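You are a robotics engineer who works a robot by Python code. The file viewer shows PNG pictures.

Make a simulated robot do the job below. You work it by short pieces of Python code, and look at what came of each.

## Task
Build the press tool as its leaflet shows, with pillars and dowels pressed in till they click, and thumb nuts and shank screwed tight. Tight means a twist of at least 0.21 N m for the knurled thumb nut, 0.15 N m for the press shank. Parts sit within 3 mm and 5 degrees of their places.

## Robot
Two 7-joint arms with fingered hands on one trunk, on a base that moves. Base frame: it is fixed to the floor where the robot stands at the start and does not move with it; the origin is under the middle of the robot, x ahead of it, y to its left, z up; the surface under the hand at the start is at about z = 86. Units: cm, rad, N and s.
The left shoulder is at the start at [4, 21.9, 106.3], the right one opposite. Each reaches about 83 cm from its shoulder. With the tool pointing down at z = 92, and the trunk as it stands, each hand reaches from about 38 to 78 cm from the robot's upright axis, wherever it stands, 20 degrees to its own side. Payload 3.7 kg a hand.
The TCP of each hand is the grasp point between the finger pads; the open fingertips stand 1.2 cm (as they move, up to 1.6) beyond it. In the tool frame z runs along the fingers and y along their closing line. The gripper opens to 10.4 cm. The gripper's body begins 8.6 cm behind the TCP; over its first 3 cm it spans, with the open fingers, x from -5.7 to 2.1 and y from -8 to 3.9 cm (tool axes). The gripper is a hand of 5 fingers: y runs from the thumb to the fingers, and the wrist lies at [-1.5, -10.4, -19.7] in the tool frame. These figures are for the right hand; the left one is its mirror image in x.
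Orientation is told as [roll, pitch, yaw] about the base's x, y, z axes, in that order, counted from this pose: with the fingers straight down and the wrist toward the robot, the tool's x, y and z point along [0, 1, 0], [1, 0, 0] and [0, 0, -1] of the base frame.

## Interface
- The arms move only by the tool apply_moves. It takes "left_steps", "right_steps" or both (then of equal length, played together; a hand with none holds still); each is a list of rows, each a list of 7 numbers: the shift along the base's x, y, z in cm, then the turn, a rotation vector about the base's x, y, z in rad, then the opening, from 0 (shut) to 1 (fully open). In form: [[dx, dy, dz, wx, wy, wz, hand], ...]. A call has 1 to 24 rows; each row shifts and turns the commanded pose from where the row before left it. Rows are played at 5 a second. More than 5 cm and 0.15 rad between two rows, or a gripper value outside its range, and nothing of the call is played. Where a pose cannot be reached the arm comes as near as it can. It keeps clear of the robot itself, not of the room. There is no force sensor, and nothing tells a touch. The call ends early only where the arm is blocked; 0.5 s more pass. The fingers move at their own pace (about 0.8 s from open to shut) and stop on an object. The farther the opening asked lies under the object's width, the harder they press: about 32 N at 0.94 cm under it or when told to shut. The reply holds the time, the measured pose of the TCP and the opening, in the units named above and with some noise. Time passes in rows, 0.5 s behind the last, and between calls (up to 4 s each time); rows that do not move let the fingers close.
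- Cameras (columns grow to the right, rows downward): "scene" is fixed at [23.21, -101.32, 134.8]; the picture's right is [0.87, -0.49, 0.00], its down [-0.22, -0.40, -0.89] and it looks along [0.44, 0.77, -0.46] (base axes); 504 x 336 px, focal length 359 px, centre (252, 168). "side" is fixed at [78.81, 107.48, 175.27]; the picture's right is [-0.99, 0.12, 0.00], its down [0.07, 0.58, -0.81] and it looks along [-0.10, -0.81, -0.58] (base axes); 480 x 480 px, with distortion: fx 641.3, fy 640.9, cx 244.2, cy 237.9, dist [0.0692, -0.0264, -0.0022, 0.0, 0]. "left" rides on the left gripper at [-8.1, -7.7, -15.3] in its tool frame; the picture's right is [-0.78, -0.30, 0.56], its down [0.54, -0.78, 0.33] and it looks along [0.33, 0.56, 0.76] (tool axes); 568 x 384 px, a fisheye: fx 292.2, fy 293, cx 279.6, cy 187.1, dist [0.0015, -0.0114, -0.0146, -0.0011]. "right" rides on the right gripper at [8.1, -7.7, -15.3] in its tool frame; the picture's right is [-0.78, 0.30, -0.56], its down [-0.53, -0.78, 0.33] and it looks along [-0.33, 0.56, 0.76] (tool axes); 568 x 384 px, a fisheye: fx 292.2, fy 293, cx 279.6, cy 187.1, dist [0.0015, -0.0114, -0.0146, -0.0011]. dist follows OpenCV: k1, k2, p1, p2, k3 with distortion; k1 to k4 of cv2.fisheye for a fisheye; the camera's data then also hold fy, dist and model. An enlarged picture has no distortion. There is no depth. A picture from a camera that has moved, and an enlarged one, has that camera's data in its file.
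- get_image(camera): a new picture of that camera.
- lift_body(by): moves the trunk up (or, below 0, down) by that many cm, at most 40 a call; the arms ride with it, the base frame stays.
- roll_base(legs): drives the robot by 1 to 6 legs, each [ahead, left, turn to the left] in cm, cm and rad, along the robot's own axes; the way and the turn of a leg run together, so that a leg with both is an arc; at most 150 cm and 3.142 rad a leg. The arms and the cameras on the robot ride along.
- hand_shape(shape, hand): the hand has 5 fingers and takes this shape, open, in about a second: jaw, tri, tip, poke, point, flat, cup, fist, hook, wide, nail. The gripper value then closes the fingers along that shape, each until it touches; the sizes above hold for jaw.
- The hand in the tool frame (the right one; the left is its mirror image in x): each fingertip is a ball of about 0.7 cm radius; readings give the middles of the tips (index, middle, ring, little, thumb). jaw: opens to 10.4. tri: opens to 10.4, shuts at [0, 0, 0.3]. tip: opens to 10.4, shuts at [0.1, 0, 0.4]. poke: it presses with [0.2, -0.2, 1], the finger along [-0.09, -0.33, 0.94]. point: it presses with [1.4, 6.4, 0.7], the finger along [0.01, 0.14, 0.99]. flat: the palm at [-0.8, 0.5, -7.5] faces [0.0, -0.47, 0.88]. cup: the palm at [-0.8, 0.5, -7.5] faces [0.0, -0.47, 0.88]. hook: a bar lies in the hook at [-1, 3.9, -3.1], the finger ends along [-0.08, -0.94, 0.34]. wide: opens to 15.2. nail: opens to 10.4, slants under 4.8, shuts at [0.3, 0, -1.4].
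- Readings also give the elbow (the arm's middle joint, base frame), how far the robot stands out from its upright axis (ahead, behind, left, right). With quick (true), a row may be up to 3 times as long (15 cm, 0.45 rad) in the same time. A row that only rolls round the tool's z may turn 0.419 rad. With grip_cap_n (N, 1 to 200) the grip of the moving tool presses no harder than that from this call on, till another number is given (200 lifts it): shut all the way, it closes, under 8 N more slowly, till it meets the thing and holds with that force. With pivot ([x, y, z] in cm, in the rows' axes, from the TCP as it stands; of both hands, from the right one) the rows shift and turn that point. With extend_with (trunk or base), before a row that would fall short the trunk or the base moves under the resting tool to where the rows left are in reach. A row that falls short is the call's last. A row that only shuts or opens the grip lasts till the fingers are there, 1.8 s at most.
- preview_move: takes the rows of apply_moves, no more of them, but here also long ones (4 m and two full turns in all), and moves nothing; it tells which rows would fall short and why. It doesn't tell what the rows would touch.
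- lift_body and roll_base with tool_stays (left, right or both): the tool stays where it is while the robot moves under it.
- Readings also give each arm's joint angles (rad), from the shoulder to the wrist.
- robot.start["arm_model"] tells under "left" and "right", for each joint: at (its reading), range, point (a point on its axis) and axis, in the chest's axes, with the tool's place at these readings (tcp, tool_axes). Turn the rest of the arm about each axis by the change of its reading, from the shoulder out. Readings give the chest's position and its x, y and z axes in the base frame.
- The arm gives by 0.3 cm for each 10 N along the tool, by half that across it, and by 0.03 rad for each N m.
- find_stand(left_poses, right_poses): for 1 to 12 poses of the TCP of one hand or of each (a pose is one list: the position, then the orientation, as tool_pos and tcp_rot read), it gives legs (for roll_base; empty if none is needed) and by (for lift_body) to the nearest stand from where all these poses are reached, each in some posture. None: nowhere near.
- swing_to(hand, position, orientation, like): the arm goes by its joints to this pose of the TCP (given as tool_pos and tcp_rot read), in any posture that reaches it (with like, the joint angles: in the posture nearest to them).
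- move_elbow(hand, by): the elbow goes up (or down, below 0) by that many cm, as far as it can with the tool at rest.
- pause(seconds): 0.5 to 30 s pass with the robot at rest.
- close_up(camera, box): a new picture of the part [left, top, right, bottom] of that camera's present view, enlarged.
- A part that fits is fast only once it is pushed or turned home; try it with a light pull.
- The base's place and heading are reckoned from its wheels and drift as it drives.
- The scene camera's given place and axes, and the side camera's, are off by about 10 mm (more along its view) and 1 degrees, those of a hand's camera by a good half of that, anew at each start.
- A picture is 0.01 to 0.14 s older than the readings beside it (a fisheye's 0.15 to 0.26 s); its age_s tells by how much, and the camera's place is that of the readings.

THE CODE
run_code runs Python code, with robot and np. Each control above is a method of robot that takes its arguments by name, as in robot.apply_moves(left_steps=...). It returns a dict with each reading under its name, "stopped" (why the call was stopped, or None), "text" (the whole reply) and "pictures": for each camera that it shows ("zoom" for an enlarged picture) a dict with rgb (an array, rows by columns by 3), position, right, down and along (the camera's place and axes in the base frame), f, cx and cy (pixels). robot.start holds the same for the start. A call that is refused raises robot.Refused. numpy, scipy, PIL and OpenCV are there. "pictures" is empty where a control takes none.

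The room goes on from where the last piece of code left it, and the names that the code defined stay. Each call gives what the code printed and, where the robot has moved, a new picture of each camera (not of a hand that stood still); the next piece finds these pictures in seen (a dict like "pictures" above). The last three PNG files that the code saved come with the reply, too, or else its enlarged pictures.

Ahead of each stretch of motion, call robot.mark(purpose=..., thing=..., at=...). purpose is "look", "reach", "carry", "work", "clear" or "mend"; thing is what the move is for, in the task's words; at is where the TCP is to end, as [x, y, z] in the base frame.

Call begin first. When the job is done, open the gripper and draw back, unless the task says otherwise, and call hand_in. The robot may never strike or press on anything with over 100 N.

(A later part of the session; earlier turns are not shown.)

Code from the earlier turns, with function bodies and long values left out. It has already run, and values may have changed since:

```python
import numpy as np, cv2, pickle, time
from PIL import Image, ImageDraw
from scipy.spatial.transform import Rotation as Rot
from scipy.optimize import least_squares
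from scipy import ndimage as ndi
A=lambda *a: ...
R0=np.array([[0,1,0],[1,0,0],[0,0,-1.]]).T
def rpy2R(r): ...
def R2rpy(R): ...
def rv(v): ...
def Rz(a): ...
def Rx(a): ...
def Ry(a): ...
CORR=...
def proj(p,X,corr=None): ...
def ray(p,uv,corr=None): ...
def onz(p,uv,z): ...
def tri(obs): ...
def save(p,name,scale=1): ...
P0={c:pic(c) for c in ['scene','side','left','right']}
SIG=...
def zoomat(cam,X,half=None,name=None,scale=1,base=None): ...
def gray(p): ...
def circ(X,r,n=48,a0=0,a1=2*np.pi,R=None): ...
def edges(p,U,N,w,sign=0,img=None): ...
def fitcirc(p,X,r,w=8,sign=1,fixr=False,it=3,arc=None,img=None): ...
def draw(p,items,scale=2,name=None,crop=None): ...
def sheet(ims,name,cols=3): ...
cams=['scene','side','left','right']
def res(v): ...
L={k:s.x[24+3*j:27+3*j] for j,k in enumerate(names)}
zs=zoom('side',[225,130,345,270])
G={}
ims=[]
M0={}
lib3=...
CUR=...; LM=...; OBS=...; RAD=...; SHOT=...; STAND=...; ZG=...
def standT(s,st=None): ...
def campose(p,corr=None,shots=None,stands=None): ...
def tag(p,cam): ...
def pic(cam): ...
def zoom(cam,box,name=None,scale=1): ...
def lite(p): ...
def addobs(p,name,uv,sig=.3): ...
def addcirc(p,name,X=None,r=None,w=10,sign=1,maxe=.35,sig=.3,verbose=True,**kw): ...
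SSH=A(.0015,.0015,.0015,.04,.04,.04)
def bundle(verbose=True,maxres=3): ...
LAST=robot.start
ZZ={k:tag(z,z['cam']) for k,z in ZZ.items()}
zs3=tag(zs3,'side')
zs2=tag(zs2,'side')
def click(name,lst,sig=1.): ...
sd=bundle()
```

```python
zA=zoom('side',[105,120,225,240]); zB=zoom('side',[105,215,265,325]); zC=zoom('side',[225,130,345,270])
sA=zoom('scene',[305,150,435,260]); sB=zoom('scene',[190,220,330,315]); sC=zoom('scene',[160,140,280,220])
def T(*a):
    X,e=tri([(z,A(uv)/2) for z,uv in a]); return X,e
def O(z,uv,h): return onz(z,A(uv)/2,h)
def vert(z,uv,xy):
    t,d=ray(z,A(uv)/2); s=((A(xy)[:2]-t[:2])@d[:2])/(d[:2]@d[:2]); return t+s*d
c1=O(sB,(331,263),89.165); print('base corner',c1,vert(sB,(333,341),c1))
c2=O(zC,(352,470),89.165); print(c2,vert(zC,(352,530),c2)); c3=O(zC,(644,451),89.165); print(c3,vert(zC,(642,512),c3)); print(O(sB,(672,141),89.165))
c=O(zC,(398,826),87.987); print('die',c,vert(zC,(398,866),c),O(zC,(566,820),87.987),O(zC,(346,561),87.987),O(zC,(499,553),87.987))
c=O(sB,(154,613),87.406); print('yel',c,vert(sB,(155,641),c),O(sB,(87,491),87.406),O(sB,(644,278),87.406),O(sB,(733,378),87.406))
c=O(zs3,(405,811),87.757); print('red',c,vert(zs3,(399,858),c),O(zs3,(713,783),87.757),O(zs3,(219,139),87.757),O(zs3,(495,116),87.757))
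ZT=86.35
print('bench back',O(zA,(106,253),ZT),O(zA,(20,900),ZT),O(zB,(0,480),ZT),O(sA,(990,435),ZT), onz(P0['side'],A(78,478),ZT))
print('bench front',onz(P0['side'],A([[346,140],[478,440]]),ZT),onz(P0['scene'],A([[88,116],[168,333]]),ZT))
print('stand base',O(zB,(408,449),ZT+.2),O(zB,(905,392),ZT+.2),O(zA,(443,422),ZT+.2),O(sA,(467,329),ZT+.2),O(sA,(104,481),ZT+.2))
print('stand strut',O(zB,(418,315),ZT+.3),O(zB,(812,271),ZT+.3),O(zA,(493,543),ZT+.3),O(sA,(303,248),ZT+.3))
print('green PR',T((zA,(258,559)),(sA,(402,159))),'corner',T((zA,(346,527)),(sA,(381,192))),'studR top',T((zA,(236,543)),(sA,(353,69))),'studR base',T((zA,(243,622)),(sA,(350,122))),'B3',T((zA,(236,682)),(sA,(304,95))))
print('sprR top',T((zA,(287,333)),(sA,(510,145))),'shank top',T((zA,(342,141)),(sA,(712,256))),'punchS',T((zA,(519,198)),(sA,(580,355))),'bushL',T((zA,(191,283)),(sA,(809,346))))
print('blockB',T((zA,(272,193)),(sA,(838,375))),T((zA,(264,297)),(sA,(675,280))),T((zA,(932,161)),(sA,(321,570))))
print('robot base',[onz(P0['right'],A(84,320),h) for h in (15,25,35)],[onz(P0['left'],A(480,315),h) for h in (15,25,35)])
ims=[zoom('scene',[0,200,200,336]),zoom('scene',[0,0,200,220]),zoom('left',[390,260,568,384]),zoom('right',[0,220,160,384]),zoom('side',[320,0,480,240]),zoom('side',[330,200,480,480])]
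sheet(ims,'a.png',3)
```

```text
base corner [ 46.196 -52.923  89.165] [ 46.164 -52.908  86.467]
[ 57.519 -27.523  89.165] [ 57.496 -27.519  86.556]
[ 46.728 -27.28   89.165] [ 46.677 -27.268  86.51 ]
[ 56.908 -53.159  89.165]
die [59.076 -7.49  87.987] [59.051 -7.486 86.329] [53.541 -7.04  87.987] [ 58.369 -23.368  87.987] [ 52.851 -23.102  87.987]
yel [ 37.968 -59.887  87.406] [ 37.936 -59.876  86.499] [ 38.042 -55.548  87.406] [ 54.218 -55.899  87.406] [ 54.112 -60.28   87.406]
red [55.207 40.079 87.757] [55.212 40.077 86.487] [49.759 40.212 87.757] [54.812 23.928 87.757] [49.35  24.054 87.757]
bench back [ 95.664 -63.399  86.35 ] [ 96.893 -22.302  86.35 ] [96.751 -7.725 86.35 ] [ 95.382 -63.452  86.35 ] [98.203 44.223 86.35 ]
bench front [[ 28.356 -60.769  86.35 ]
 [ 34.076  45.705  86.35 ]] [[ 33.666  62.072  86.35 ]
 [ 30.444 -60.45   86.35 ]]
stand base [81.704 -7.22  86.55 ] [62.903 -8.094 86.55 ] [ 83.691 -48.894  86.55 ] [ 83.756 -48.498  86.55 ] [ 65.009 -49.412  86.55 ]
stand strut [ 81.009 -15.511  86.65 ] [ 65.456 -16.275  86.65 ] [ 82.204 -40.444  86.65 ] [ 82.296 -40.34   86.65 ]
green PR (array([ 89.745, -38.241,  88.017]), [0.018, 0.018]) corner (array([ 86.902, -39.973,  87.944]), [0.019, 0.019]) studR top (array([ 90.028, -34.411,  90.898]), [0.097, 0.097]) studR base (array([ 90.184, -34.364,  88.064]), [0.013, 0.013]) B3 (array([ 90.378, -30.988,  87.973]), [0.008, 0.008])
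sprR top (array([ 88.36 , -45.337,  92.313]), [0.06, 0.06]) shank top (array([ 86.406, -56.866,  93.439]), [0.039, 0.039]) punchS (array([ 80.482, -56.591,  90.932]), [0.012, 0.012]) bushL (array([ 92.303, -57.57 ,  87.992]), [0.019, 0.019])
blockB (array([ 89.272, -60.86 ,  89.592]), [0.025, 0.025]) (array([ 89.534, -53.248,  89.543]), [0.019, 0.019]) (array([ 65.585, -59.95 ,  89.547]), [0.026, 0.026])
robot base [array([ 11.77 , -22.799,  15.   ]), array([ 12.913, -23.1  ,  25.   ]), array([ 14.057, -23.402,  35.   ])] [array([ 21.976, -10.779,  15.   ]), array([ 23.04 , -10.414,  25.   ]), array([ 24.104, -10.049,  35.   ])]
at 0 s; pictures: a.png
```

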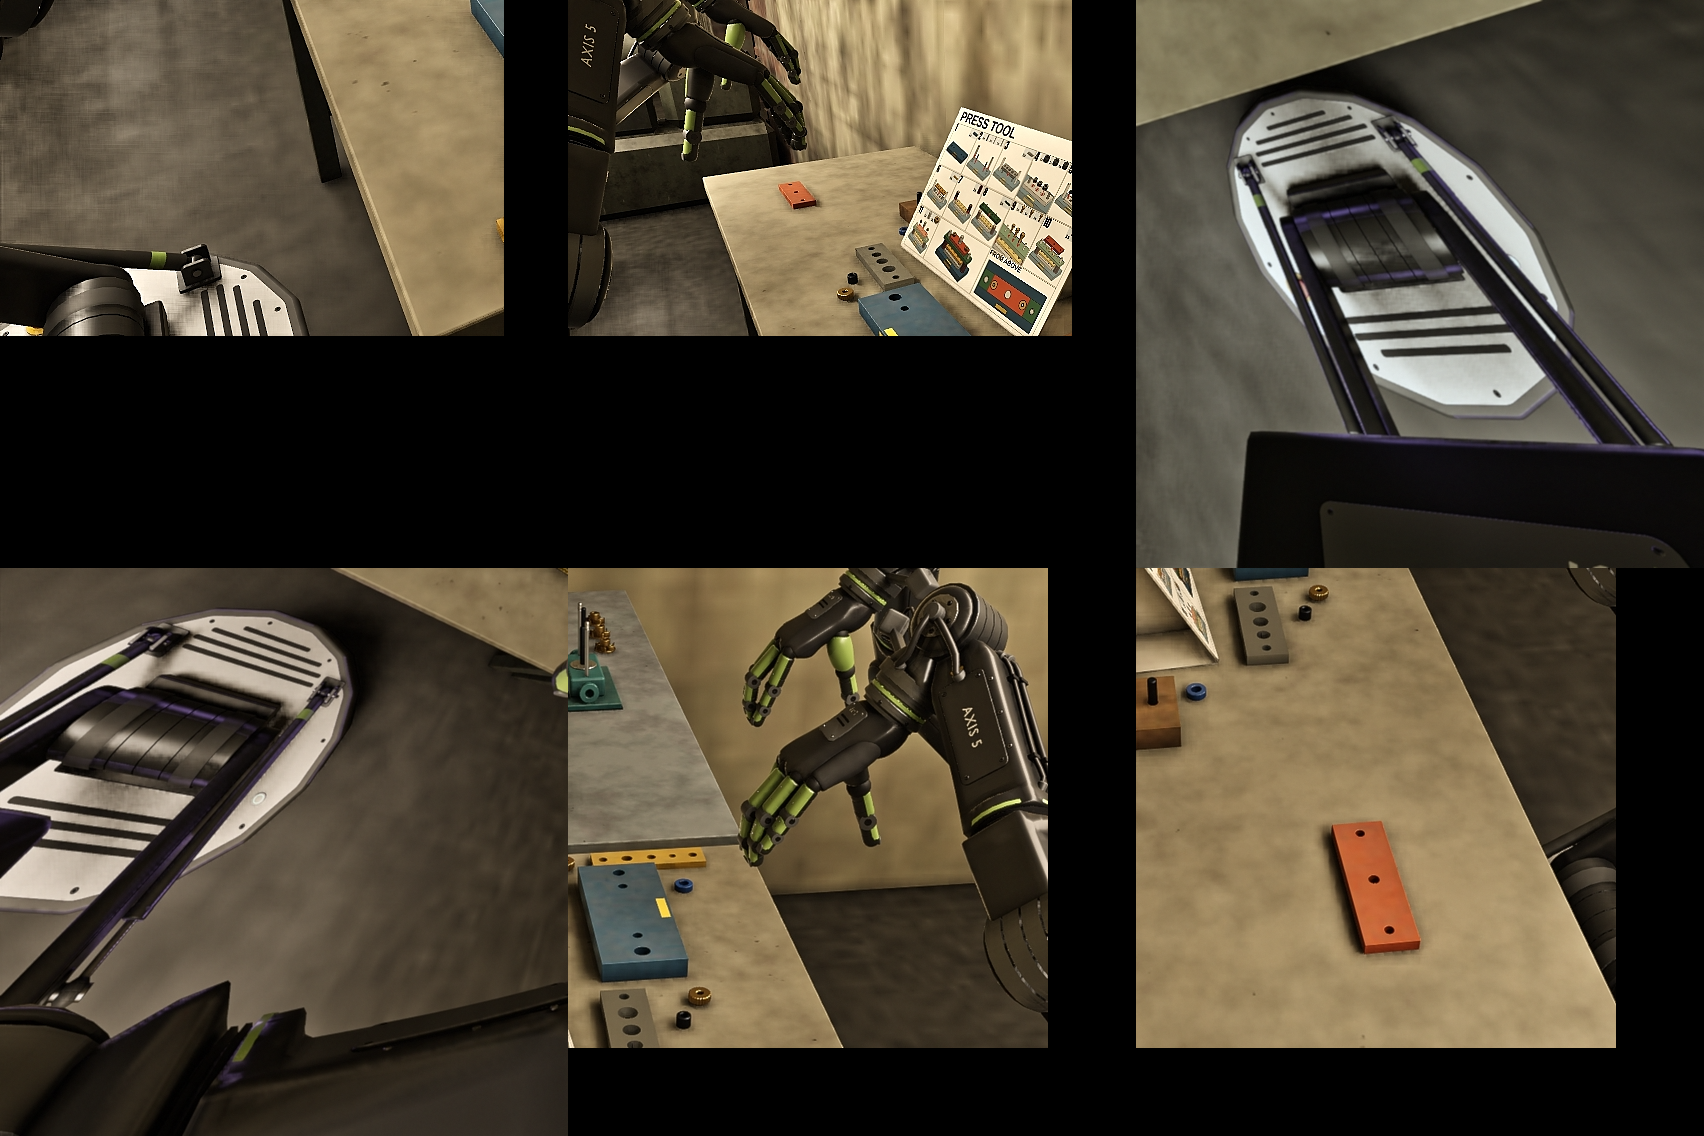

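```python
cz=[zoom('left',[420,300,568,384]),zoom('left',[480,300,568,384]),zoom('right',[0,300,130,384]),zoom('right',[0,320,60,384]),zoom('side',[400,0,480,200]),zoom('scene',[0,100,100,336])]
sheet(cz,'a.png',3)
for z in cz: print(z['f'],z['cx'],z['cy'])
```

```text
334.0 -148.5 -148.5
344.7 -171.4 -171.4
335.1 718.6 -151.0
377.0 808.3 -240.7
1561.7 -111.2 570.9
511.2 358.8 96.8
at 0 s; pictures: a.png
```

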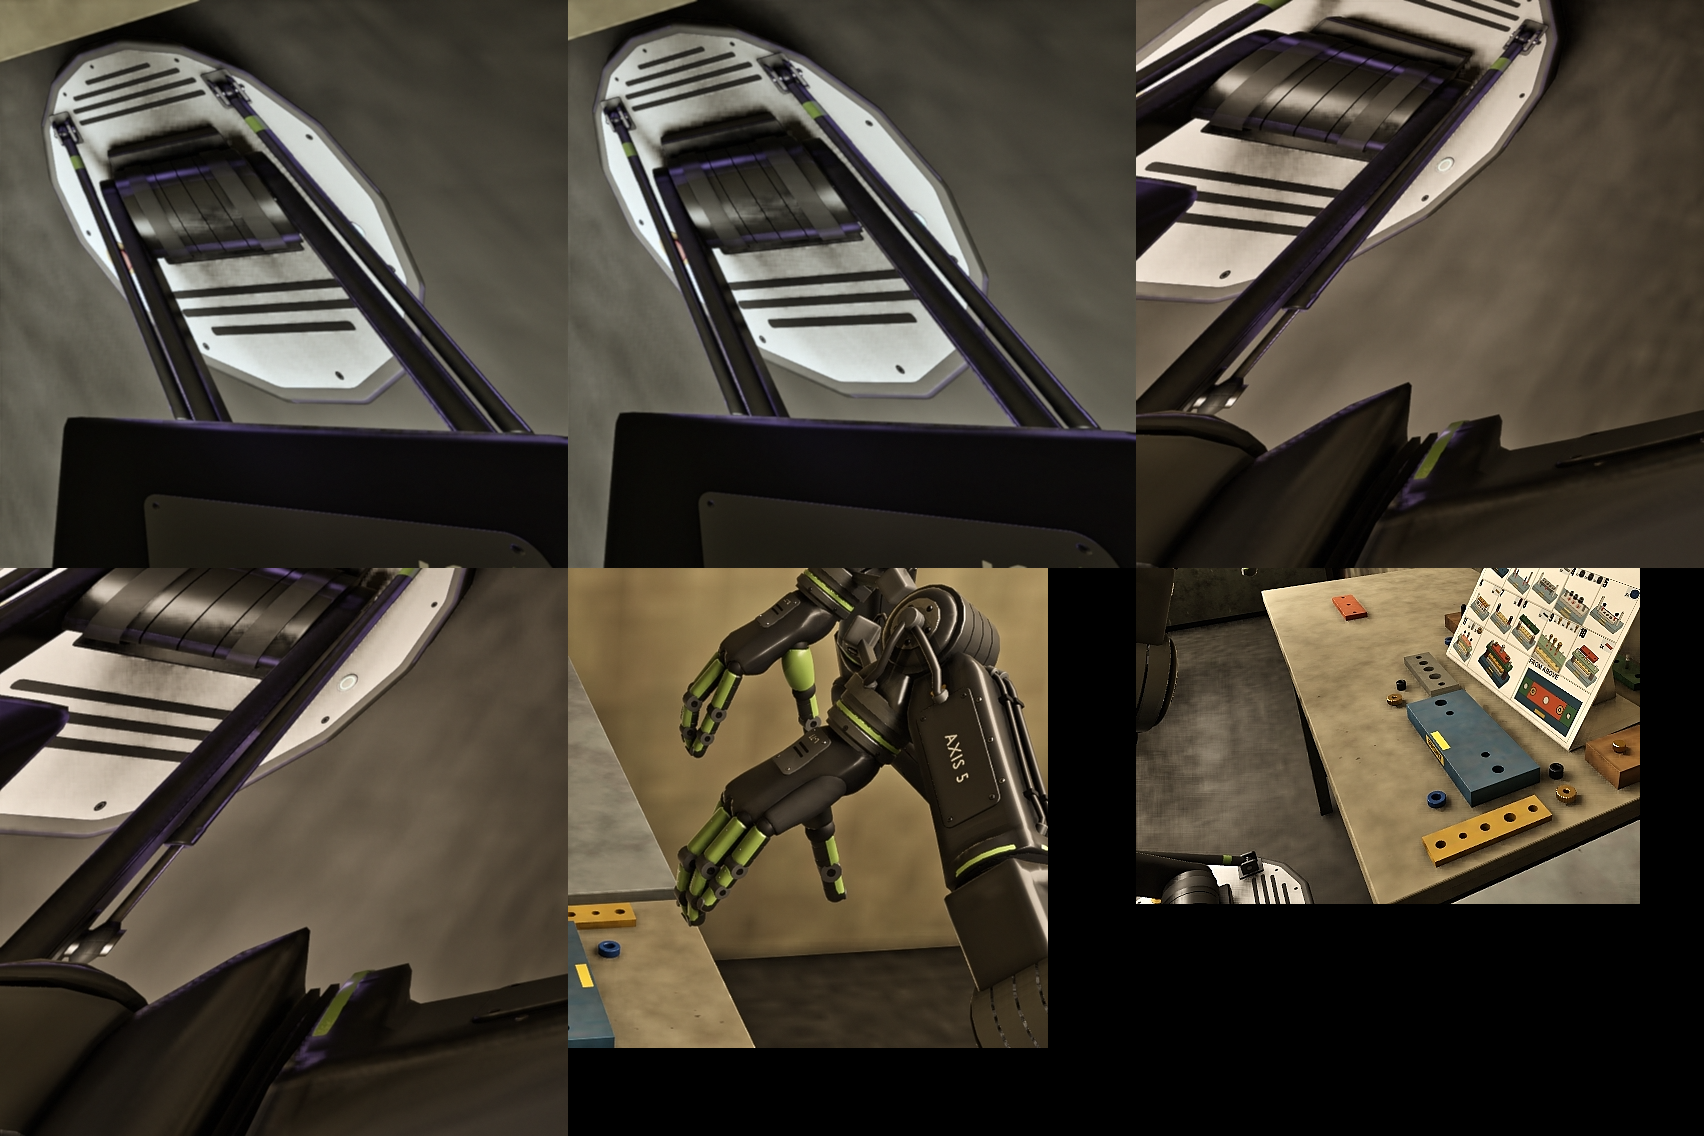

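```python
f=lambda v: np.concatenate([proj(cz[0],A(v[0],v[1],v[2]))-A(68,418),proj(cz[2],A(v[0],-v[1],v[2]))-A(59,187)])
s=least_squares(f,[10,8,98]); print(s.x,s.fun)
for uv in [(68,418),(300,428),(560,438),(50,560)]:
    t,d=ray(cz[0],A(uv)); print(uv,[t+d*(x-t[0])/d[0] for x in (8,10,12)])
for uv in [(70,397),(160,310),(330,90),(390,40)]:
    t,d=ray(cz[2],A(uv)); print(uv,[t+d*(y-t[1])/d[1] for y in (-10,-13)])
for hand,pose in [('left',[90.3,1.5,97,0,0,0]),('right',[92.3,-57.6,87.3,0,0,0]),('right',[90.5,-27,87.3,0,0,0]),('right',[52,-50,100,0,0,0])]:
    try:
        r=robot.find_stand(**{hand+'_poses':[pose]}); print(hand,pose,r['text'])
    except Exception as e: print(e)
```

```text
[ 9.568 13.35  90.093] [-1.128 -2.342 -0.847  1.675]
(68, 418) [array([ 8.   , 14.471, 87.508]), array([10.   , 12.908, 91.05 ]), array([12.   , 11.346, 94.592])]
(300, 428) [array([ 8.   , -1.378, 87.505]), array([10.   , -1.754, 91.047]), array([12.   , -2.131, 94.589])]
(560, 438) [array([  8.   , -13.243,  87.432]), array([ 10.   , -12.731,  90.979]), array([ 12.   , -12.219,  94.527])]
(50, 560) [array([ 8.   , 14.947, 96.938]), array([10.   , 13.349, 99.774]), array([ 12.   ,  11.751, 102.61 ])]
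(70, 397) [array([-40.779, -10.   ,   9.91 ]), array([-28.67 , -13.   ,  32.363])]
(160, 310) [array([-41.484, -10.   , -10.339]), array([-29.245, -13.   ,  15.832])]
(330, 90) [array([ -3.246, -10.   ,  -3.686]), array([  1.971, -13.   ,  21.264])]
(390, 40) [array([  4.261, -10.   , -46.246]), array([  8.1  , -13.   , -13.481])]
left [90.3, 1.5, 97, 0, 0, 0] legs: [[30.0, -7.5, 0.0]]
by: 10.0
right [92.3, -57.6, 87.3, 0, 0, 0] legs: [[30.0, -15.0, 0.0], [0.0, 0.0, 0.262]]
by: 10.0
right [90.5, -27, 87.3, 0, 0, 0] legs: [[30.0, 0.0, 0.0]]
by: 10.0
right [52, -50, 100, 0, 0, 0] legs: []
by: 10.0
at 0 s; pictures: scene, side
```

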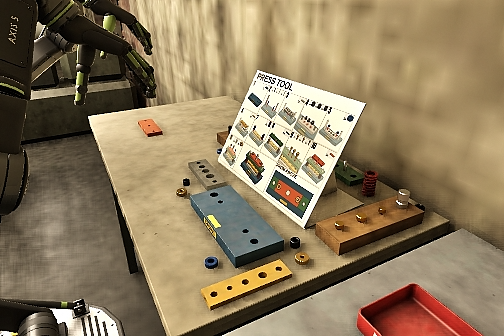

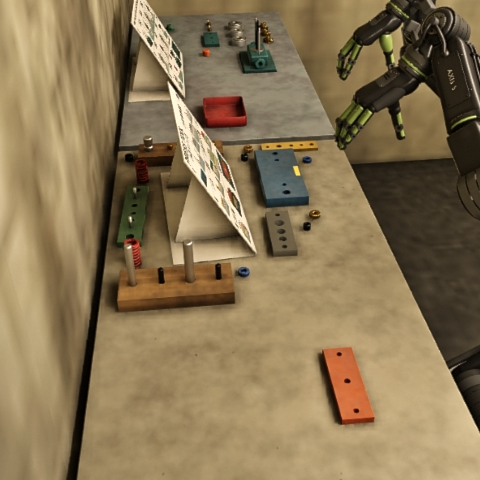

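```python
W0=[zoom('left',[60,0,280,130]),zoom('right',[380,0,520,170]),zoom('scene',[250,0,504,170]),zoom('side',[0,60,130,400])]
sheet(W0,'a.png',2)
P0={c:pic(c) for c in cams}
def wallimg(p,x0,ys,zs,sl=0.026):
    Y,Z=np.meshgrid(ys,zs); X=np.stack([x0+sl*Y,Y,Z],-1); U=proj(p,X); g=p['rgb'].astype(np.float32).mean(2)
    ok=(U[...,0]>1)&(U[...,0]<g.shape[1]-2)&(U[...,1]>1)&(U[...,1]<g.shape[0]-2)
    return ndi.map_coordinates(g,[U[...,1]-.5,U[...,0]-.5],order=1)*ok,ok
ys=np.arange(80,-130,-.4); zs=np.arange(135,84,-.4)
Image.fromarray(np.clip(np.vstack([wallimg(P0[c],99,ys,zs)[0] for c in cams])*1.5,0,255).astype(np.uint8)).resize((1575,1530)).save('b.png')
```

```text
at 0 s; pictures: a.png, b.png
```

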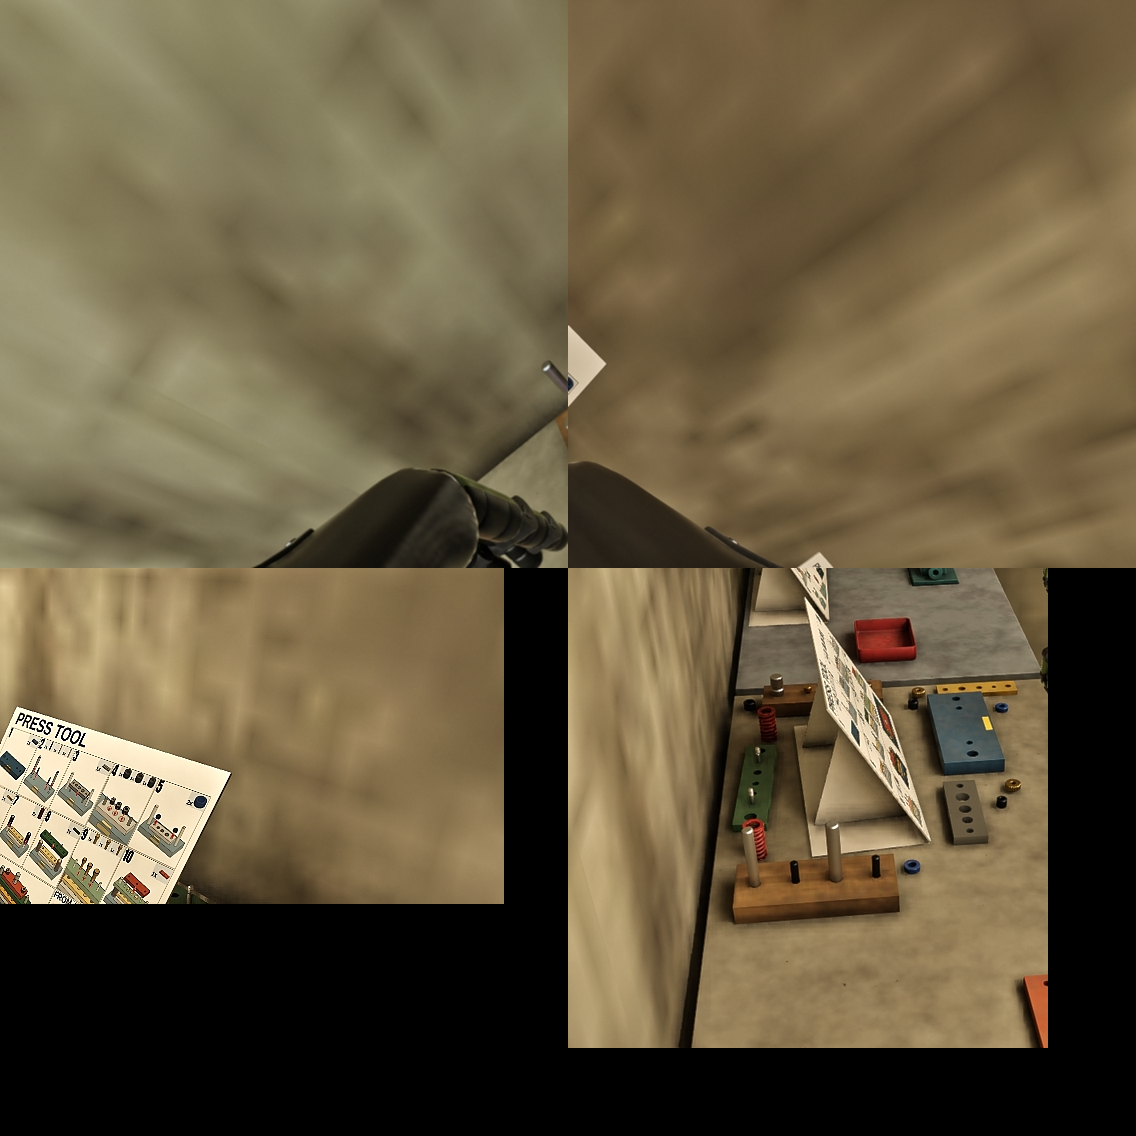

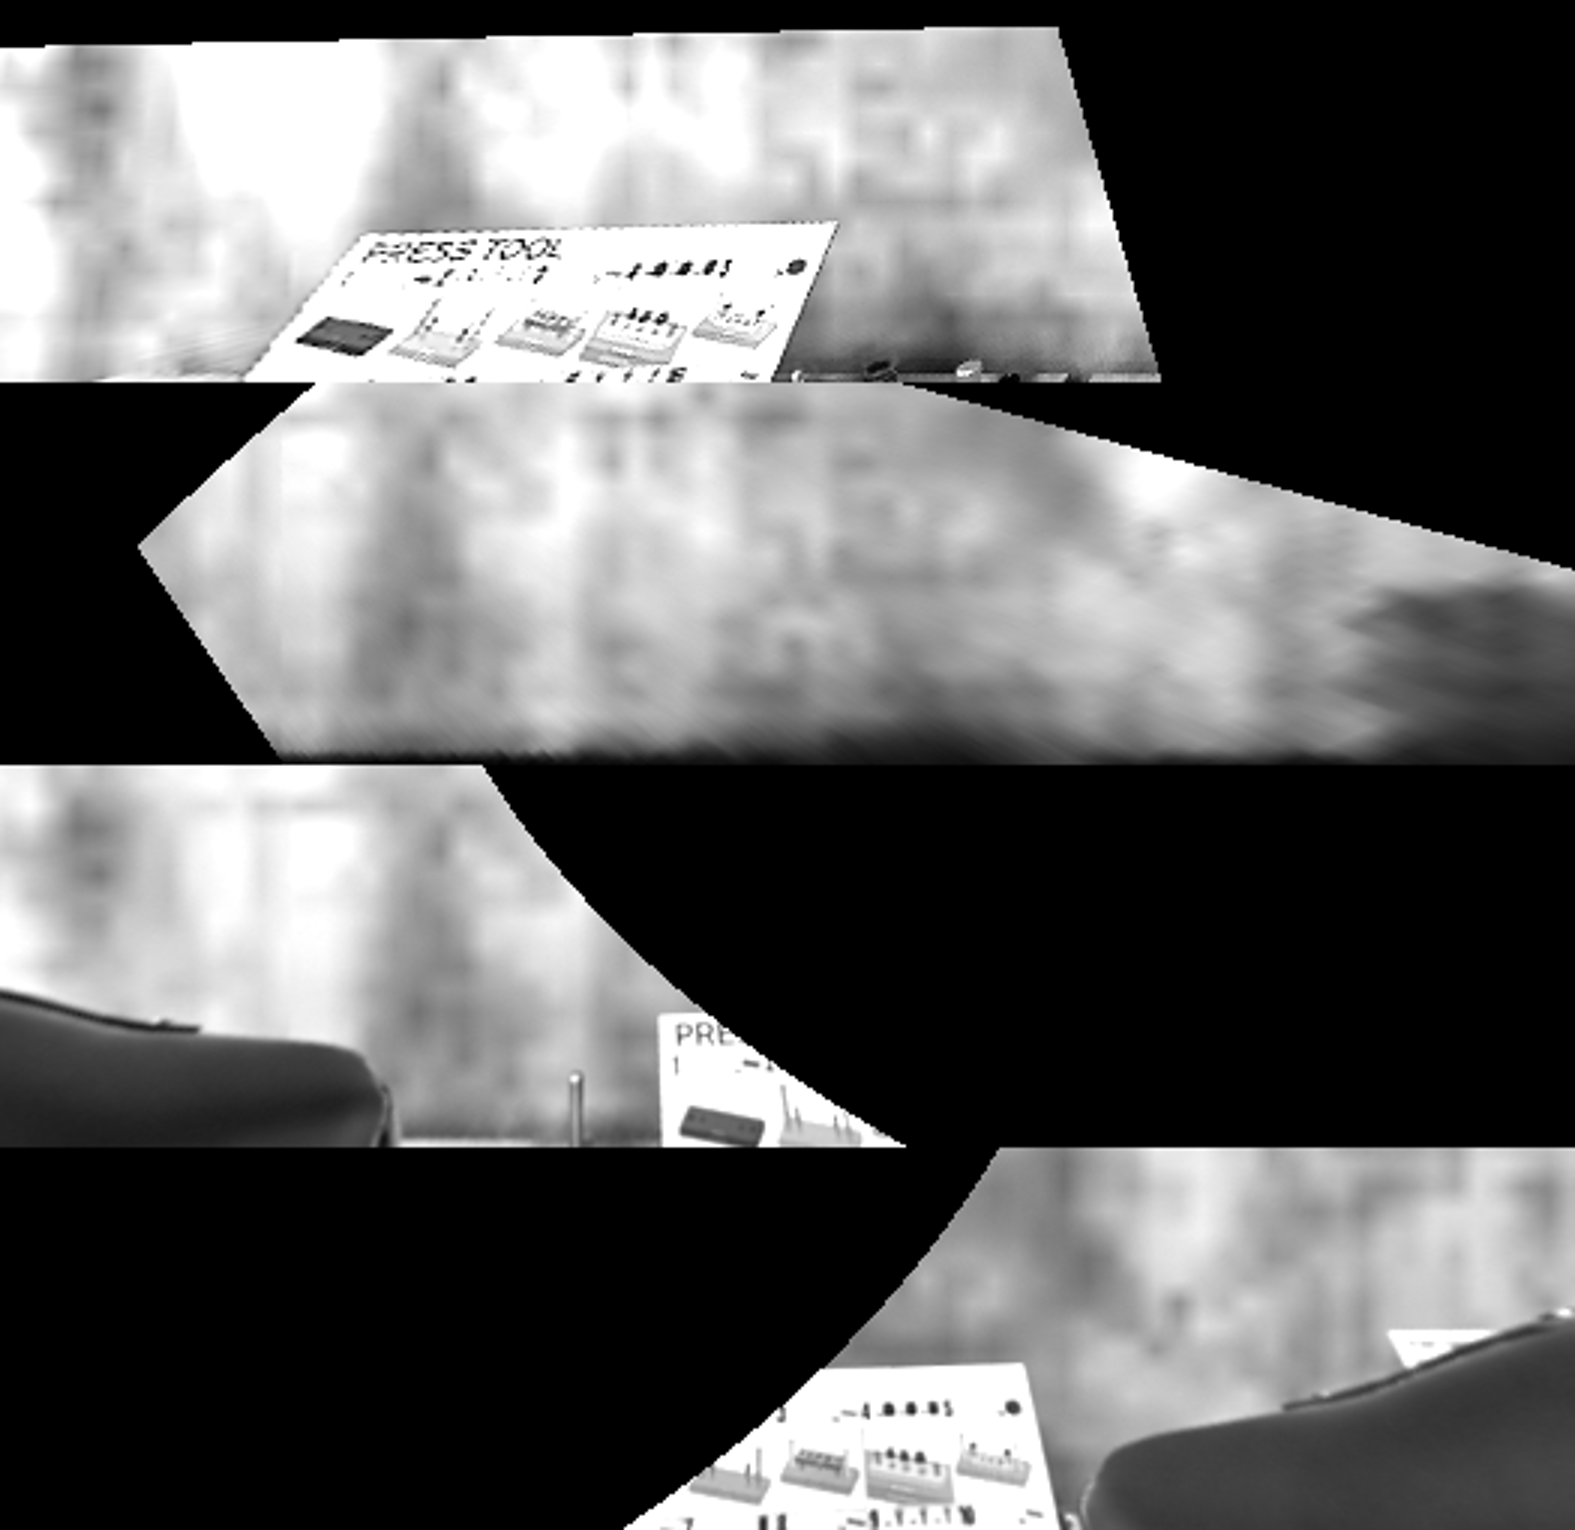

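```python
def ncc(a,b):
    a=ndi.gaussian_filter(a,1.5)-ndi.gaussian_filter(a,12); b=ndi.gaussian_filter(b,1.5)-ndi.gaussian_filter(b,12); a=a-a.mean(); b=b-b.mean(); return (a*b).sum()/np.sqrt((a*a).sum()*(b*b).sum())
for (c1,c2,y0,y1,z0,z1) in [('scene','side',30,-25,127,106),('left','side',40,15,133,108),('scene','side',-15,-55,127,108),('scene','left',70,20,127,106)]:
    ys=np.arange(y0,y1,-.4); zs=np.arange(z0,z1,-.4); xs=np.arange(95,104,.2)
    sc=[ncc(wallimg(P0[c1],x,ys,zs,0)[0],wallimg(P0[c2],x,ys,zs,0)[0]) for x in xs]
    sc2=[ncc(wallimg(P0[c1],x,ys,zs)[0],wallimg(P0[c2],x,ys,zs)[0]) for x in xs]
    print(c1,c2,(y0+y1)/2,xs[np.argmax(sc)],max(sc),xs[np.argmax(sc2)],max(sc2))
# more part sizes
zA=zoom('side',[105,120,225,240]); zB=zoom('side',[105,215,265,325])
gz=87.99
print('green',O(zB,(72,314),gz),O(zB,(219,309),gz),O(zA,(176,531),gz),O(zA,(346,527),gz))
zG=zoom('side',[100,175,180,255]); 
for k,z,uv,r in [('gPR',zA,(258,559),.85),('gB3',zA,(236,682),.8),('gB2',zA,(225,745),.65),('gPL',zB,(147,278),1.05)]:
    X=O(z,uv,gz); print(k,X,fitcirc(zG,X,r,w=4)[:3])
print('studL',O(zA,(205,856),gz),vert(zA,(198,774),O(zA,(205,856),gz)))
print('sprL',O(zB,(159,311),92.3))
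print('blockA',[O(zB,uv,89.515) for uv in [(88,482),(73,665),(777,613),(753,436)]])
for k,b,t in [('thin',(165,566),(134,336)),('dow2',(339,552),(331,472)),('thick',(510,541),(492,312)),('dow1',(680,528),(677,448))]:
    X=O(zB,b,89.515); print(k,X,vert(zB,t,X))
for k,uv in [('pM',(318,444)),('pL',(453,398))]: print(k,O(sA,uv,90.93))
for k,uv,h in [('nutR',(226,121),87.7),('bushM',(202,172),88.0),('spR',(630,194),87.4),('nutL',(685,567),87.7),('bushS',(629,642),88.)]: print(k,O(zC,uv,h))
print(T((zC,(226,121)),(sB,(803,259))),T((zC,(202,172)),(sB,(753,138))),T((zC,(630,194)),(sB,(158,286))),T((zC,(685,567)),(sC,(181,425))),T((zC,(629,642)),(sC,(220,336))))
```

```text
scene side 2.5 99.40000000000006 0.6956995 99.40000000000006 0.97353125
left side 27.5 100.00000000000007 0.960964 99.20000000000006 0.96126336
scene side -35.0 98.60000000000005 0.77537847 99.40000000000006 0.95980024
scene left 45.0 100.40000000000008 0.96030235 99.20000000000006 0.9769486
green [ 94.176 -15.597  87.99 ] [ 88.564 -15.13   87.99 ] [ 92.449 -40.469  87.99 ] [ 86.913 -39.92   87.99 ]
gPR [ 89.763 -38.31   87.99 ] (array([ 89.804, -38.236,  87.99 ]), np.float64(0.8157138353412476), 0.17270451975493967)
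gB3 [ 90.383 -30.971  87.99 ] (array([ 90.367, -30.927,  87.99 ]), np.float64(0.730667921323792), 0.18248197954451462)
gB2 [ 90.675 -27.411  87.99 ] (array([ 90.624, -27.367,  87.99 ]), np.float64(0.58362431078136), 0.2294150740147891)
gPL [ 91.355 -17.594  87.99 ] (array([ 91.349, -17.497,  87.99 ]), np.float64(1.0367676511122663), 0.28826414750353485)
studL [ 91.184 -21.442  87.99 ] [ 91.056 -21.454  90.915]
sprL [90.275 -9.28  92.3  ]
blockA [array([92.999, -3.086, 89.515]), array([93.197,  6.797, 89.515]), array([69.488,  7.41 , 89.515]), array([69.239, -2.423, 89.515])]
thin [90.206  2.002 89.515] [90.118  1.992 99.409]
dow2 [84.207  2.077 89.515] [84.174  2.076 93.061]
thick [78.275  2.304 89.515] [78.278  2.304 99.403]
dow1 [72.335  2.417 89.515] [72.315  2.418 93.071]
pM [ 68.697 -56.057  90.93 ]
pL [ 74.588 -56.319  90.93 ]
nutR [ 58.202 -57.768  87.7  ]
bushM [ 59.833 -52.92   88.   ]
spR [ 42.541 -49.587  87.4  ]
nutL [ 46.336 -21.685  87.7  ]
bushS [ 49.387 -16.888  88.   ]
(array([ 58.207, -57.731,  87.719]), [0.0, 0.0]) (array([ 59.855, -52.982,  87.983]), [0.032, 0.032]) (array([ 42.547, -49.546,  87.422]), [0.004, 0.004]) (array([ 46.384, -21.539,  87.801]), [0.01, 0.01]) (array([ 49.352, -16.951,  87.951]), [0.019, 0.019])
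at 0 s; pictures: 119_zoom.png, 120_zoom.png, 121_zoom.png
```

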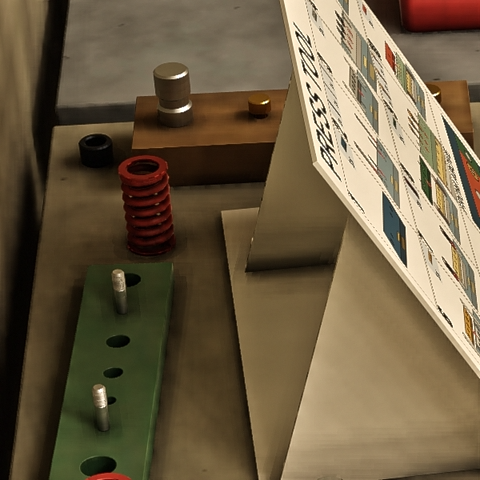

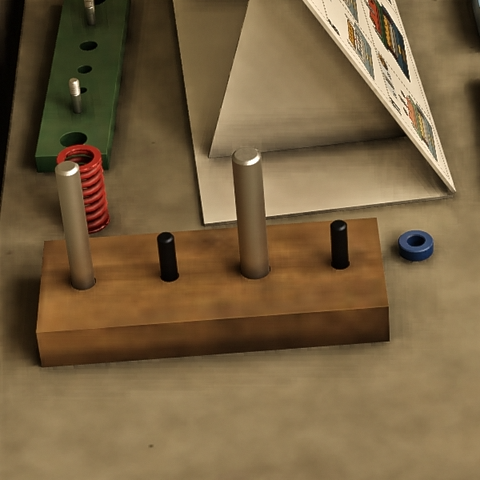

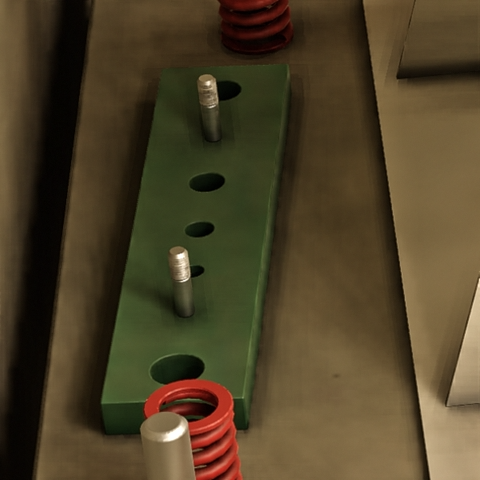

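```python
lib4 = r'''
AM={h:{k:np.array(v,float) for k,v in robot.start['arm_model'][h].items()} for h in('left','right')}
for h in AM:
    AM[h]['axis']/=np.linalg.norm(AM[h]['axis'],axis=1,keepdims=True)
    u,_,vt=np.linalg.svd(AM[h]['tool_axes'].T); AM[h]['R']=u@vt
    AM[h]['K']=np.array([[[0,-a[2],a[1]],[a[2],0,-a[0]],[-a[1],a[0],0]] for a in AM[h]['axis']]); AM[h]['K2']=AM[h]['K']@AM[h]['K']
def fk(h,q,st):
    m=AM[h]; R=Rz(st[3]); t=A(st[:3]); P=[]; Ax=[]; Rs=[]
    for i in range(7):
        p=m['point'][i]; P.append(R@p+t); Ax.append(R@m['axis'][i]); d=q[i]-m['at'][i]
        Ri=np.eye(3)+np.sin(d)*m['K'][i]+(1-np.cos(d))*m['K2'][i]; t=t+R@(p-Ri@p); R=R@Ri; Rs.append(R)
    return R@m['tcp']+t,R@m['R'],np.array(P),np.array(Ax)
def logR(R):
    v=A(R[2,1]-R[1,2],R[0,2]-R[2,0],R[1,0]-R[0,1])/2; s=np.linalg.norm(v); c=(np.trace(R)-1)/2
    if s<1e-6: return v if c>0 else Rot.from_matrix(R).as_rotvec()
    return v/s*np.arctan2(s,c)
def ik(h,X,R,st,q0,it=60,mar=.03):
    q=A(q0).copy(); lo,hi=AM[h]['range'].T; lo=lo+mar; hi=hi-mar; q=np.clip(q,lo,hi)
    for k in range(it):
        x,r,P,Ax=fk(h,q,st); e=np.r_[X-x,20*logR(R@r.T)]
        if np.linalg.norm(e)<.02: break
        J=np.vstack([np.cross(Ax,x-P).T,20*Ax.T]); fr=np.ones(7)
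        for j in range(3):
            Jf=J*fr; dq=Jf.T@np.linalg.solve(Jf@Jf.T+2*np.eye(6),e); bad=((q<=lo)&(dq<0))|((q>=hi)&(dq>0))
            if not (bad&(fr>0)).any(): break
            fr[bad]=0
        q=np.clip(q+dq*min(1,.4/np.abs(dq).max()),lo,hi)
    return q,np.linalg.norm(e)
def margin(h,q): lo,hi=AM[h]['range'].T; return np.minimum(q-lo,hi-q)
def stand_now():
    c=A(LAST['chest position']); ax=A(LAST['chest axes']); return A(c[0],c[1],c[2],np.arctan2(ax[0][1],ax[0][0]))
def ori(yaw=0,roll=0,pitch=0):
    # degrees: yaw about the vertical; roll about the closing line (+: wrist to the hand's right); pitch (+: fingertips toward the wrist side)
    return Rz(np.radians(yaw))@Ry(np.radians(pitch))@Rx(np.radians(roll))@R0
'''
open('lib4.py','w').write(lib4); exec(lib4)
for h in AM:
    x,R,P,Ax=fk(h,LAST[h+'_joint angles'],stand_now()); print(x,LAST[h+'_tool_pos'],R2rpy(R),P[3],LAST[h+'_elbow']); print((P-x)@R)
r=robot.preview_move(left_steps=[[10,0,-5,0,0,-.3,1]]); print(r)
r=robot.preview_move(left_steps=[[30,0,-25,0,0,-.3,1]]); print(r)
```

```text
[ 42.428   1.769 119.406] [42.76, 1.53, 119.39] [-0.002  0.     0.003] [ 30.513  27.581 122.745] [30.54, 27.53, 122.84]
[[ 13.495 -38.47   13.12 ]
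 [ 20.355 -38.453  13.116]
 [ 22.516 -30.438   8.471]
 [ 25.836 -11.85   -3.387]
 [ 18.425 -10.259  -9.246]
 [  1.496 -10.45  -19.718]
 [  1.495  -7.132 -15.327]]
[ 32.632 -33.694 117.692] [32.91, -34.01, 117.52] [-0.002 -0.001 -0.001] [ 13.065 -51.14  114.555] [13.05, -51.05, 114.54]
[[ 18.711 -28.736  11.315]
 [ 11.861 -28.731  11.318]
 [  2.889 -26.22    9.388]
 [-17.457 -19.555   3.154]
 [-13.421 -16.123  -4.822]
 [ -1.508 -10.445 -19.725]
 [ -1.508  -7.128 -15.332]]
{'stopped': None, 'text': 'every row is in reach\nleft fingertips at the last pose, as now bent (base frame): [[57.9, -0.7, 114.1], [58.5, 0.9, 114.0], [59.1, 2.5, 114.4], [59.2, 4.0, 116.3], [46.9, 3.3, 114.2]]', 'every row is in reach': '', 'left fingertips at the last pose, as now bent (base frame)': [[57.9, -0.7, 114.1], [58.5, 0.9, 114.0], [59.1, 2.5, 114.4], [59.2, 4.0, 116.3], [46.9, 3.3, 114.2]], 'pictures': {}}
{'stopped': None, 'text': 'left hand would fall short: row 1 (row 1: joint 4 at its end (1 is at the shoulder); short by 0.5 cm and 0.0 rad; the last pose is in reach with the trunk moved by 5.0 cm; with extend_with the robot looks for a place from which the rows are in reach)\nleft fingertips at the last pose, as now bent (base frame): [[77.9, -0.7, 94.1], [78.5, 0.9, 94.0], [79.1, 2.5, 94.4], [79.2, 4.0, 96.3], [66.9, 3.3, 94.2]]', 'left hand would fall short': 'row 1 (row 1: joint 4 at its end (1 is at the shoulder); short by 0.5 cm and 0.0 rad; the last pose is in reach with the trunk moved by 5.0 cm; with extend_with the robot looks for a place from which the rows are in reach)', 'left fingertips at the last pose, as now bent (base frame)': [[77.9, -0.7, 94.1], [78.5, 0.9, 94.0], [79.1, 2.5, 94.4], [79.2, 4.0, 96.3], [66.9, 3.3, 94.2]], 'pictures': {}}
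at 0 s; pictures: scene, side
```

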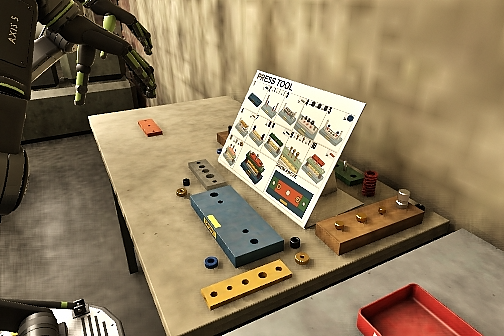

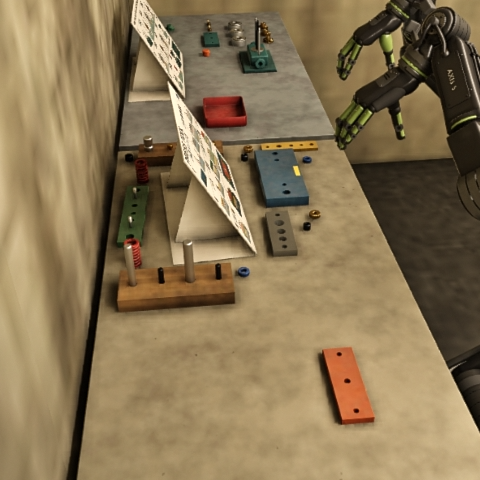

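```python
lib5 = r'''
def quadpts(a,b,c,d,n=24,m=18):
    u=np.linspace(0,1,n)[:,None,None]; v=np.linspace(0,1,m)[None,:,None]; a,b,c,d=map(A,(a,b,c,d))
    return ((1-v)*((1-u)*a+u*b)+v*((1-u)*d+u*c)).reshape(-1,3)
from scipy.spatial import cKDTree
LEAF=np.vstack([quadpts((77.6,-7.3,112.6),(79.6,-48.8,112.6),(64.9,-49.5,86.7),(62.8,-8.1,86.7),60,45),quadpts((75.5,-15.6,108),(76.7,-40.6,108),(82.2,-40.4,86.6),(81,-15.5,86.6),36,30)])
LEAFT=cKDTree(LEAF)
def seg(a,b,r0,r1=None,n=6):
    t=np.linspace(0,1,n)[:,None]; r1=r0 if r1 is None else r1
    return np.hstack([A(a)*(1-t)+A(b)*t,r0*(1-t)+r1*t])
def handspheres(h,w=4.):
    k=w/2+.7; S=[]
    for x,dz in[(.6,0),(-1.1,0),(-2.8,-.3),(-4.3,-1.6)]:
        mid=(x*1.1,2.6+.62*k,-3.6+dz*.5); S+=[seg((x,k,.4+dz),mid,.7,.9,4),seg(mid,(x*1.1,2.6,-8.8),.9,1.2,4)]
    S+=[seg((0,-k,.3),(0,-2.4-.6*k,-4.5),.7,1.1,4),seg((0,-2.4-.6*k,-4.5),(0.,-4.6,-10.5),1.1,2.2,4)]
    for x in(0,-1.8,-3.6): S.append(seg((x,1.6,-9.6),(x*.6-.4,-4.3,-12.6),2.1,3.0,4))
    S+=[seg((-1.5,-5,-12.8),(-1.5,-7.1,-15.3),3.6,4.2,2),A([[8.1,-7.7,-15.3,2.5],[5,-7.7,-15.3,2.5]])]
    S=np.vstack(S)
    if h=='left': S[:,0]*=-1
    return S
def armspheres(h,q,st,w=4.):
    x,R,P,Ax=fk(h,q,st); S=handspheres(h,w); H=np.hstack([S[:,:3]@R.T+x,S[:,3:]])
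    Wr=seg(P[5]-Ax[5]*1.5,P[5]+Ax[5]*1.5,4.8,n=2)
    return np.vstack([H,Wr]),seg(P[3],P[5],5.8,5.0,9),seg(P[1],P[3],5.8,5.8,7)
def clear(h,q,st,w=4.):
    H,F,U=armspheres(h,q,st,w); S=np.vstack([H,F,U])
    leaf=(LEAFT.query(S[:,:3])[0]-S[:,3]).min(); wall=(99.35+.026*S[:,1]-S[:,0]-S[:,3]).min()
    B=np.vstack([H,F,U[3:]]); c=(B[:,:3]-A(st[:3]))@Rz(st[3]); d=np.linalg.norm(np.maximum(np.abs(c-A(0,0,5))-A(9.6,13.4,21),0),axis=1)-B[:,3]
    FU=np.vstack([F,U]); return dict(leaf=leaf,wall=wall,chest=d.min(),armz=(FU[:,2]-FU[:,3]).min())
_rs=np.random.RandomState(0)
SEEDS=[A(1.2,.6,-.6,1.3,1.4,-1.5,1.0),A(.6,.9,-.9,1.6,1.5,-1.2,.5),A(1.3,1.3,-1.4,1.2,1.7,-1.4,0),A(.8,.3,-.2,1.6,.5,-1.6,1.2),A(1.5,.3,-1.2,1.3,1.4,-1.4,1.5),A(1,1.1,-1.1,1.7,.8,-1.4,-.5),A(1.2,.2,-.1,1.2,0,-1.4,0)]
def sols(h,X,R,st,w=4.,seeds=None):
    out=[]
    for s in (seeds or SEEDS):
        q,e=ik(h,A(X),R,st,s,it=30)
        if e<.1: out.append((q,clear(h,q,st,w)))
    return out
def best(h,X,R,st,w=4.,seeds=None):
    o=[(min(margin(h,q).min()*10,c['leaf'],c['chest']),q,c) for q,c in sols(h,X,R,st,w,seeds)]
    return max(o,key=lambda a:a[0]) if o else (-9,None,None)
'''
open('lib5.py','w').write(lib5); exec(lib5)
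t0=time.time()
for st in [A(10,-28,123,0),A(18,-28,123,0),A(25,-28,123,0),A(30,-28,123,0)]:
    print(st)
    for h,nm,X in [('left','thin',(90.2,2,97)),('left','thinUp',(90.2,2,102)),('left','PR',(51.6,-50.6,100)),('left','PL',(52,-30,100)),('right','PR',(51.6,-50.6,100)),('right','PL',(52,-30,100)),('right','bushL',(92.3,-57.6,87.4))]:
        print('  ',h,nm,[ (y,round(best(h,X,ori(y),st,seeds=SEEDS[:4])[0],1)) for y in (range(-90,31,30) if h=='left' else range(-30,121,30))])
print(time.time()-t0)
```

```text
[ 10. -28. 123.   0.]
   left thin [(-90, -9), (-60, -9), (-30, -9), (0, -9), (30, -9)]
   left thinUp [(-90, -9), (-60, -9), (-30, -9), (0, -9), (30, -9)]
   left PR [(-90, np.float64(2.7)), (-60, np.float64(2.8)), (-30, np.float64(1.8)), (0, -9), (30, -9)]
   left PL [(-90, np.float64(7.5)), (-60, np.float64(5.5)), (-30, np.float64(4.5)), (0, np.float64(2.8)), (30, np.float64(0.6))]
   right PR [(-30, np.float64(2.0)), (0, np.float64(1.7)), (30, np.float64(2.8)), (60, np.float64(4.8)), (90, np.float64(7.1)), (120, np.float64(4.5))]
   right PL [(-30, np.float64(0.5)), (0, np.float64(3.1)), (30, np.float64(3.7)), (60, np.float64(4.9)), (90, np.float64(7.0)), (120, np.float64(6.4))]
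   right bushL [(-30, -9), (0, -9), (30, -9), (60, -9), (90, -9), (120, -9)]
[ 18. -28. 123.   0.]
   left thin [(-90, -9), (-60, -9), (-30, -9), (0, np.float64(2.6)), (30, np.float64(1.2))]
   left thinUp [(-90, -9), (-60, -9), (-30, -9), (0, np.float64(4.4)), (30, np.float64(5.0))]
   left PR [(-90, np.float64(3.1)), (-60, np.float64(2.7)), (-30, np.float64(1.4)), (0, -9), (30, -9)]
   left PL [(-90, np.float64(4.4)), (-60, np.float64(2.6)), (-30, np.float64(2.0)), (0, np.float64(0.8)), (30, np.float64(1.4))]
   right PR [(-30, -9), (0, -9), (30, -9), (60, np.float64(1.9)), (90, np.float64(3.9)), (120, np.float64(5.6))]
   right PL [(-30, np.float64(1.4)), (0, np.float64(1.0)), (30, np.float64(1.1)), (60, np.float64(2.0)), (90, np.float64(3.8)), (120, np.float64(6.0))]
   right bushL [(-30, -9), (0, -9), (30, -9), (60, -9), (90, -9), (120, -9)]
[ 25. -28. 123.   0.]
   left thin [(-90, -9), (-60, np.float64(4.2)), (-30, np.float64(3.9)), (0, np.float64(2.6)), (30, np.float64(1.1))]
   left thinUp [(-90, -9), (-60, np.float64(4.8)), (-30, np.float64(5.5)), (0, np.float64(4.4)), (30, np.float64(4.8))]
   left PR [(-90, np.float64(2.8)), (-60, np.float64(2.1)), (-30, np.float64(0.6)), (0, -9), (30, -9)]
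   left PL [(-90, np.float64(2.0)), (-60, np.float64(0.5)), (-30, -9), (0, np.float64(1.1)), (30, np.float64(1.1))]
   right PR [(-30, -9), (0, -9), (30, -9), (60, -9), (90, np.float64(1.5)), (120, np.float64(2.9))]
   right PL [(-30, np.float64(1.2)), (0, -9), (30, -9), (60, -9), (90, np.float64(1.3)), (120, np.float64(3.4))]
   right bushL [(-30, np.float64(1.3)), (0, np.float64(5.1)), (30, np.float64(6.1)), (60, -9), (90, -9), (120, -9)]
[ 30. -28. 123.   0.]
   left thin [(-90, np.float64(2.5)), (-60, np.float64(8.4)), (-30, np.float64(3.9)), (0, np.float64(2.6)), (30, np.float64(1.1))]
   left thinUp [(-90, np.float64(3.4)), (-60, np.float64(7.6)), (-30, np.float64(5.5)), (0, np.float64(4.4)), (30, np.float64(4.8))]
   left PR [(-90, np.float64(1.7)), (-60, np.float64(1.4)), (-30, -9), (0, -9), (30, -9)]
   left PL [(-90, np.float64(0.5)), (-60, -9), (-30, -9), (0, np.float64(-3.5)), (30, -9)]
   right PR [(-30, -9), (0, -9), (30, -9), (60, -9), (90, -9), (120, np.float64(1.2))]
   right PL [(-30, -9), (0, -9), (30, -9), (60, -9), (90, -9), (120, np.float64(1.7))]
   right bushL [(-30, np.float64(1.5)), (0, np.float64(5.2)), (30, np.float64(6.1)), (60, np.float64(5.7)), (90, -9), (120, -9)]
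6.49468994140625
at 0 s; pictures: none, as the robot has not moved
```

```python
lib6 = r'''
if 'LOG' not in globals(): LOG=[]; NS=[0]
def got(r,moved=('left','right'),base=False,show=True):
    global LAST
    LAST={**LAST,**{k:v for k,v in r.items() if k!='pictures'}}; NS[0]+=1
    if base:
        s=max(STAND)+1; STAND[s]=STAND[CUR['stand']].copy(); CUR['stand']=s
    for h in('left','right'): CUR[h]=h[0]+str(NS[0])
    LOG.append({k:v for k,v in r.items() if k!='pictures'})
    if show:
        print('t',r.get('t'),'stopped',r.get('stopped'),'chest',r.get('chest position'))
        for h in moved: print(' ',h,r[h+'_tool_pos'],r[h+'_tcp_rot'],'w',r[h+'_grip_width'],'q',r[h+'_joint angles'],'elb',r[h+'_elbow'])
        extra=[l for l in r['text'].split('\n') if not l.startswith(('t:','left_','right_','trunk travel','robot x','stands out','chest '))]
        if extra: print('  !',extra)
    return r
'''
open('lib6.py','w').write(lib6); exec(lib6)
robot.mark(purpose='reach',thing='dowel',at=[72.3,2.4,92])
r=got(robot.hand_shape(shape='tri',hand='left')); print(r['text'])
for c in ('left','right'): print(pic(c)['position'])
X=A(LAST['left_tool_pos'])+A(-3,0,7)
sheet([zoomat('side',X,75),zoomat('scene',X,75),zoom('left',[130,90,380,350])],'a.png',3)
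```

```text
t 0.9 stopped None chest [0.01, -0.1, 106.23]
  left [42.77, 1.52, 119.39] [0.001, 0.002, 0.001] w 10.22 q [2.096, 0.23, -1.093, 1.511, 1.415, -2.011, 1.22] elb [30.64, 27.28, 122.78]
  right [32.9, -34.03, 117.47] [0.003, 0.003, 0.0] w 10.36 q [2.227, 1.234, -1.11, 1.915, 1.745, -2.011, 0.723] elb [13.13, -51.22, 114.54]
t: 0.9
left_tool_pos: [42.77, 1.52, 119.39]
left_tcp_rot: [0.001, 0.002, 0.001]
left_grip_width: 10.22
left_shape: tri
left_fingertips: [[-0.87, 5.79, 0.27], [0.89, 5.87, 0.37], [2.49, -0.75, -5.25], [3.69, -0.88, -5.61], [0.0, -5.94, 0.17]]
left_joint angles: [2.096, 0.23, -1.093, 1.511, 1.415, -2.011, 1.22]
left_elbow: [30.64, 27.28, 122.78]
right_tool_pos: [32.9, -34.03, 117.47]
right_tcp_rot: [0.003, 0.003, 0.0]
right_grip_width: 10.36
right_shape: jaw
right_fingertips: [[0.65, 5.82, 0.29], [-1.12, 5.87, 0.38], [-2.82, 5.88, 0.02], [-4.29, 5.64, -1.96], [0.11, -5.89, 0.2]]
right_joint angles: [2.227, 1.234, -1.11, 1.915, 1.745, -2.011, 0.723]
right_elbow: [13.13, -51.22, 114.54]
trunk travel left (down, up): [-30.0, 17.1]
robot x, y, heading: [-0.12, 0.24, -0.003]
stands out: [50.3, 39.9, 34.5, 58.6]
chest position: [0.01, -0.1, 106.23]
chest axes: [[1.0, 0.0, -0.0009], [0.0, 1.0, 0.0016], [0.0009, -0.0016, 1.0]]
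[ 34.9   -6.77 134.59]
[ 25.11 -25.85 132.58]
at 1 s; pictures: scene, side, a.png
```

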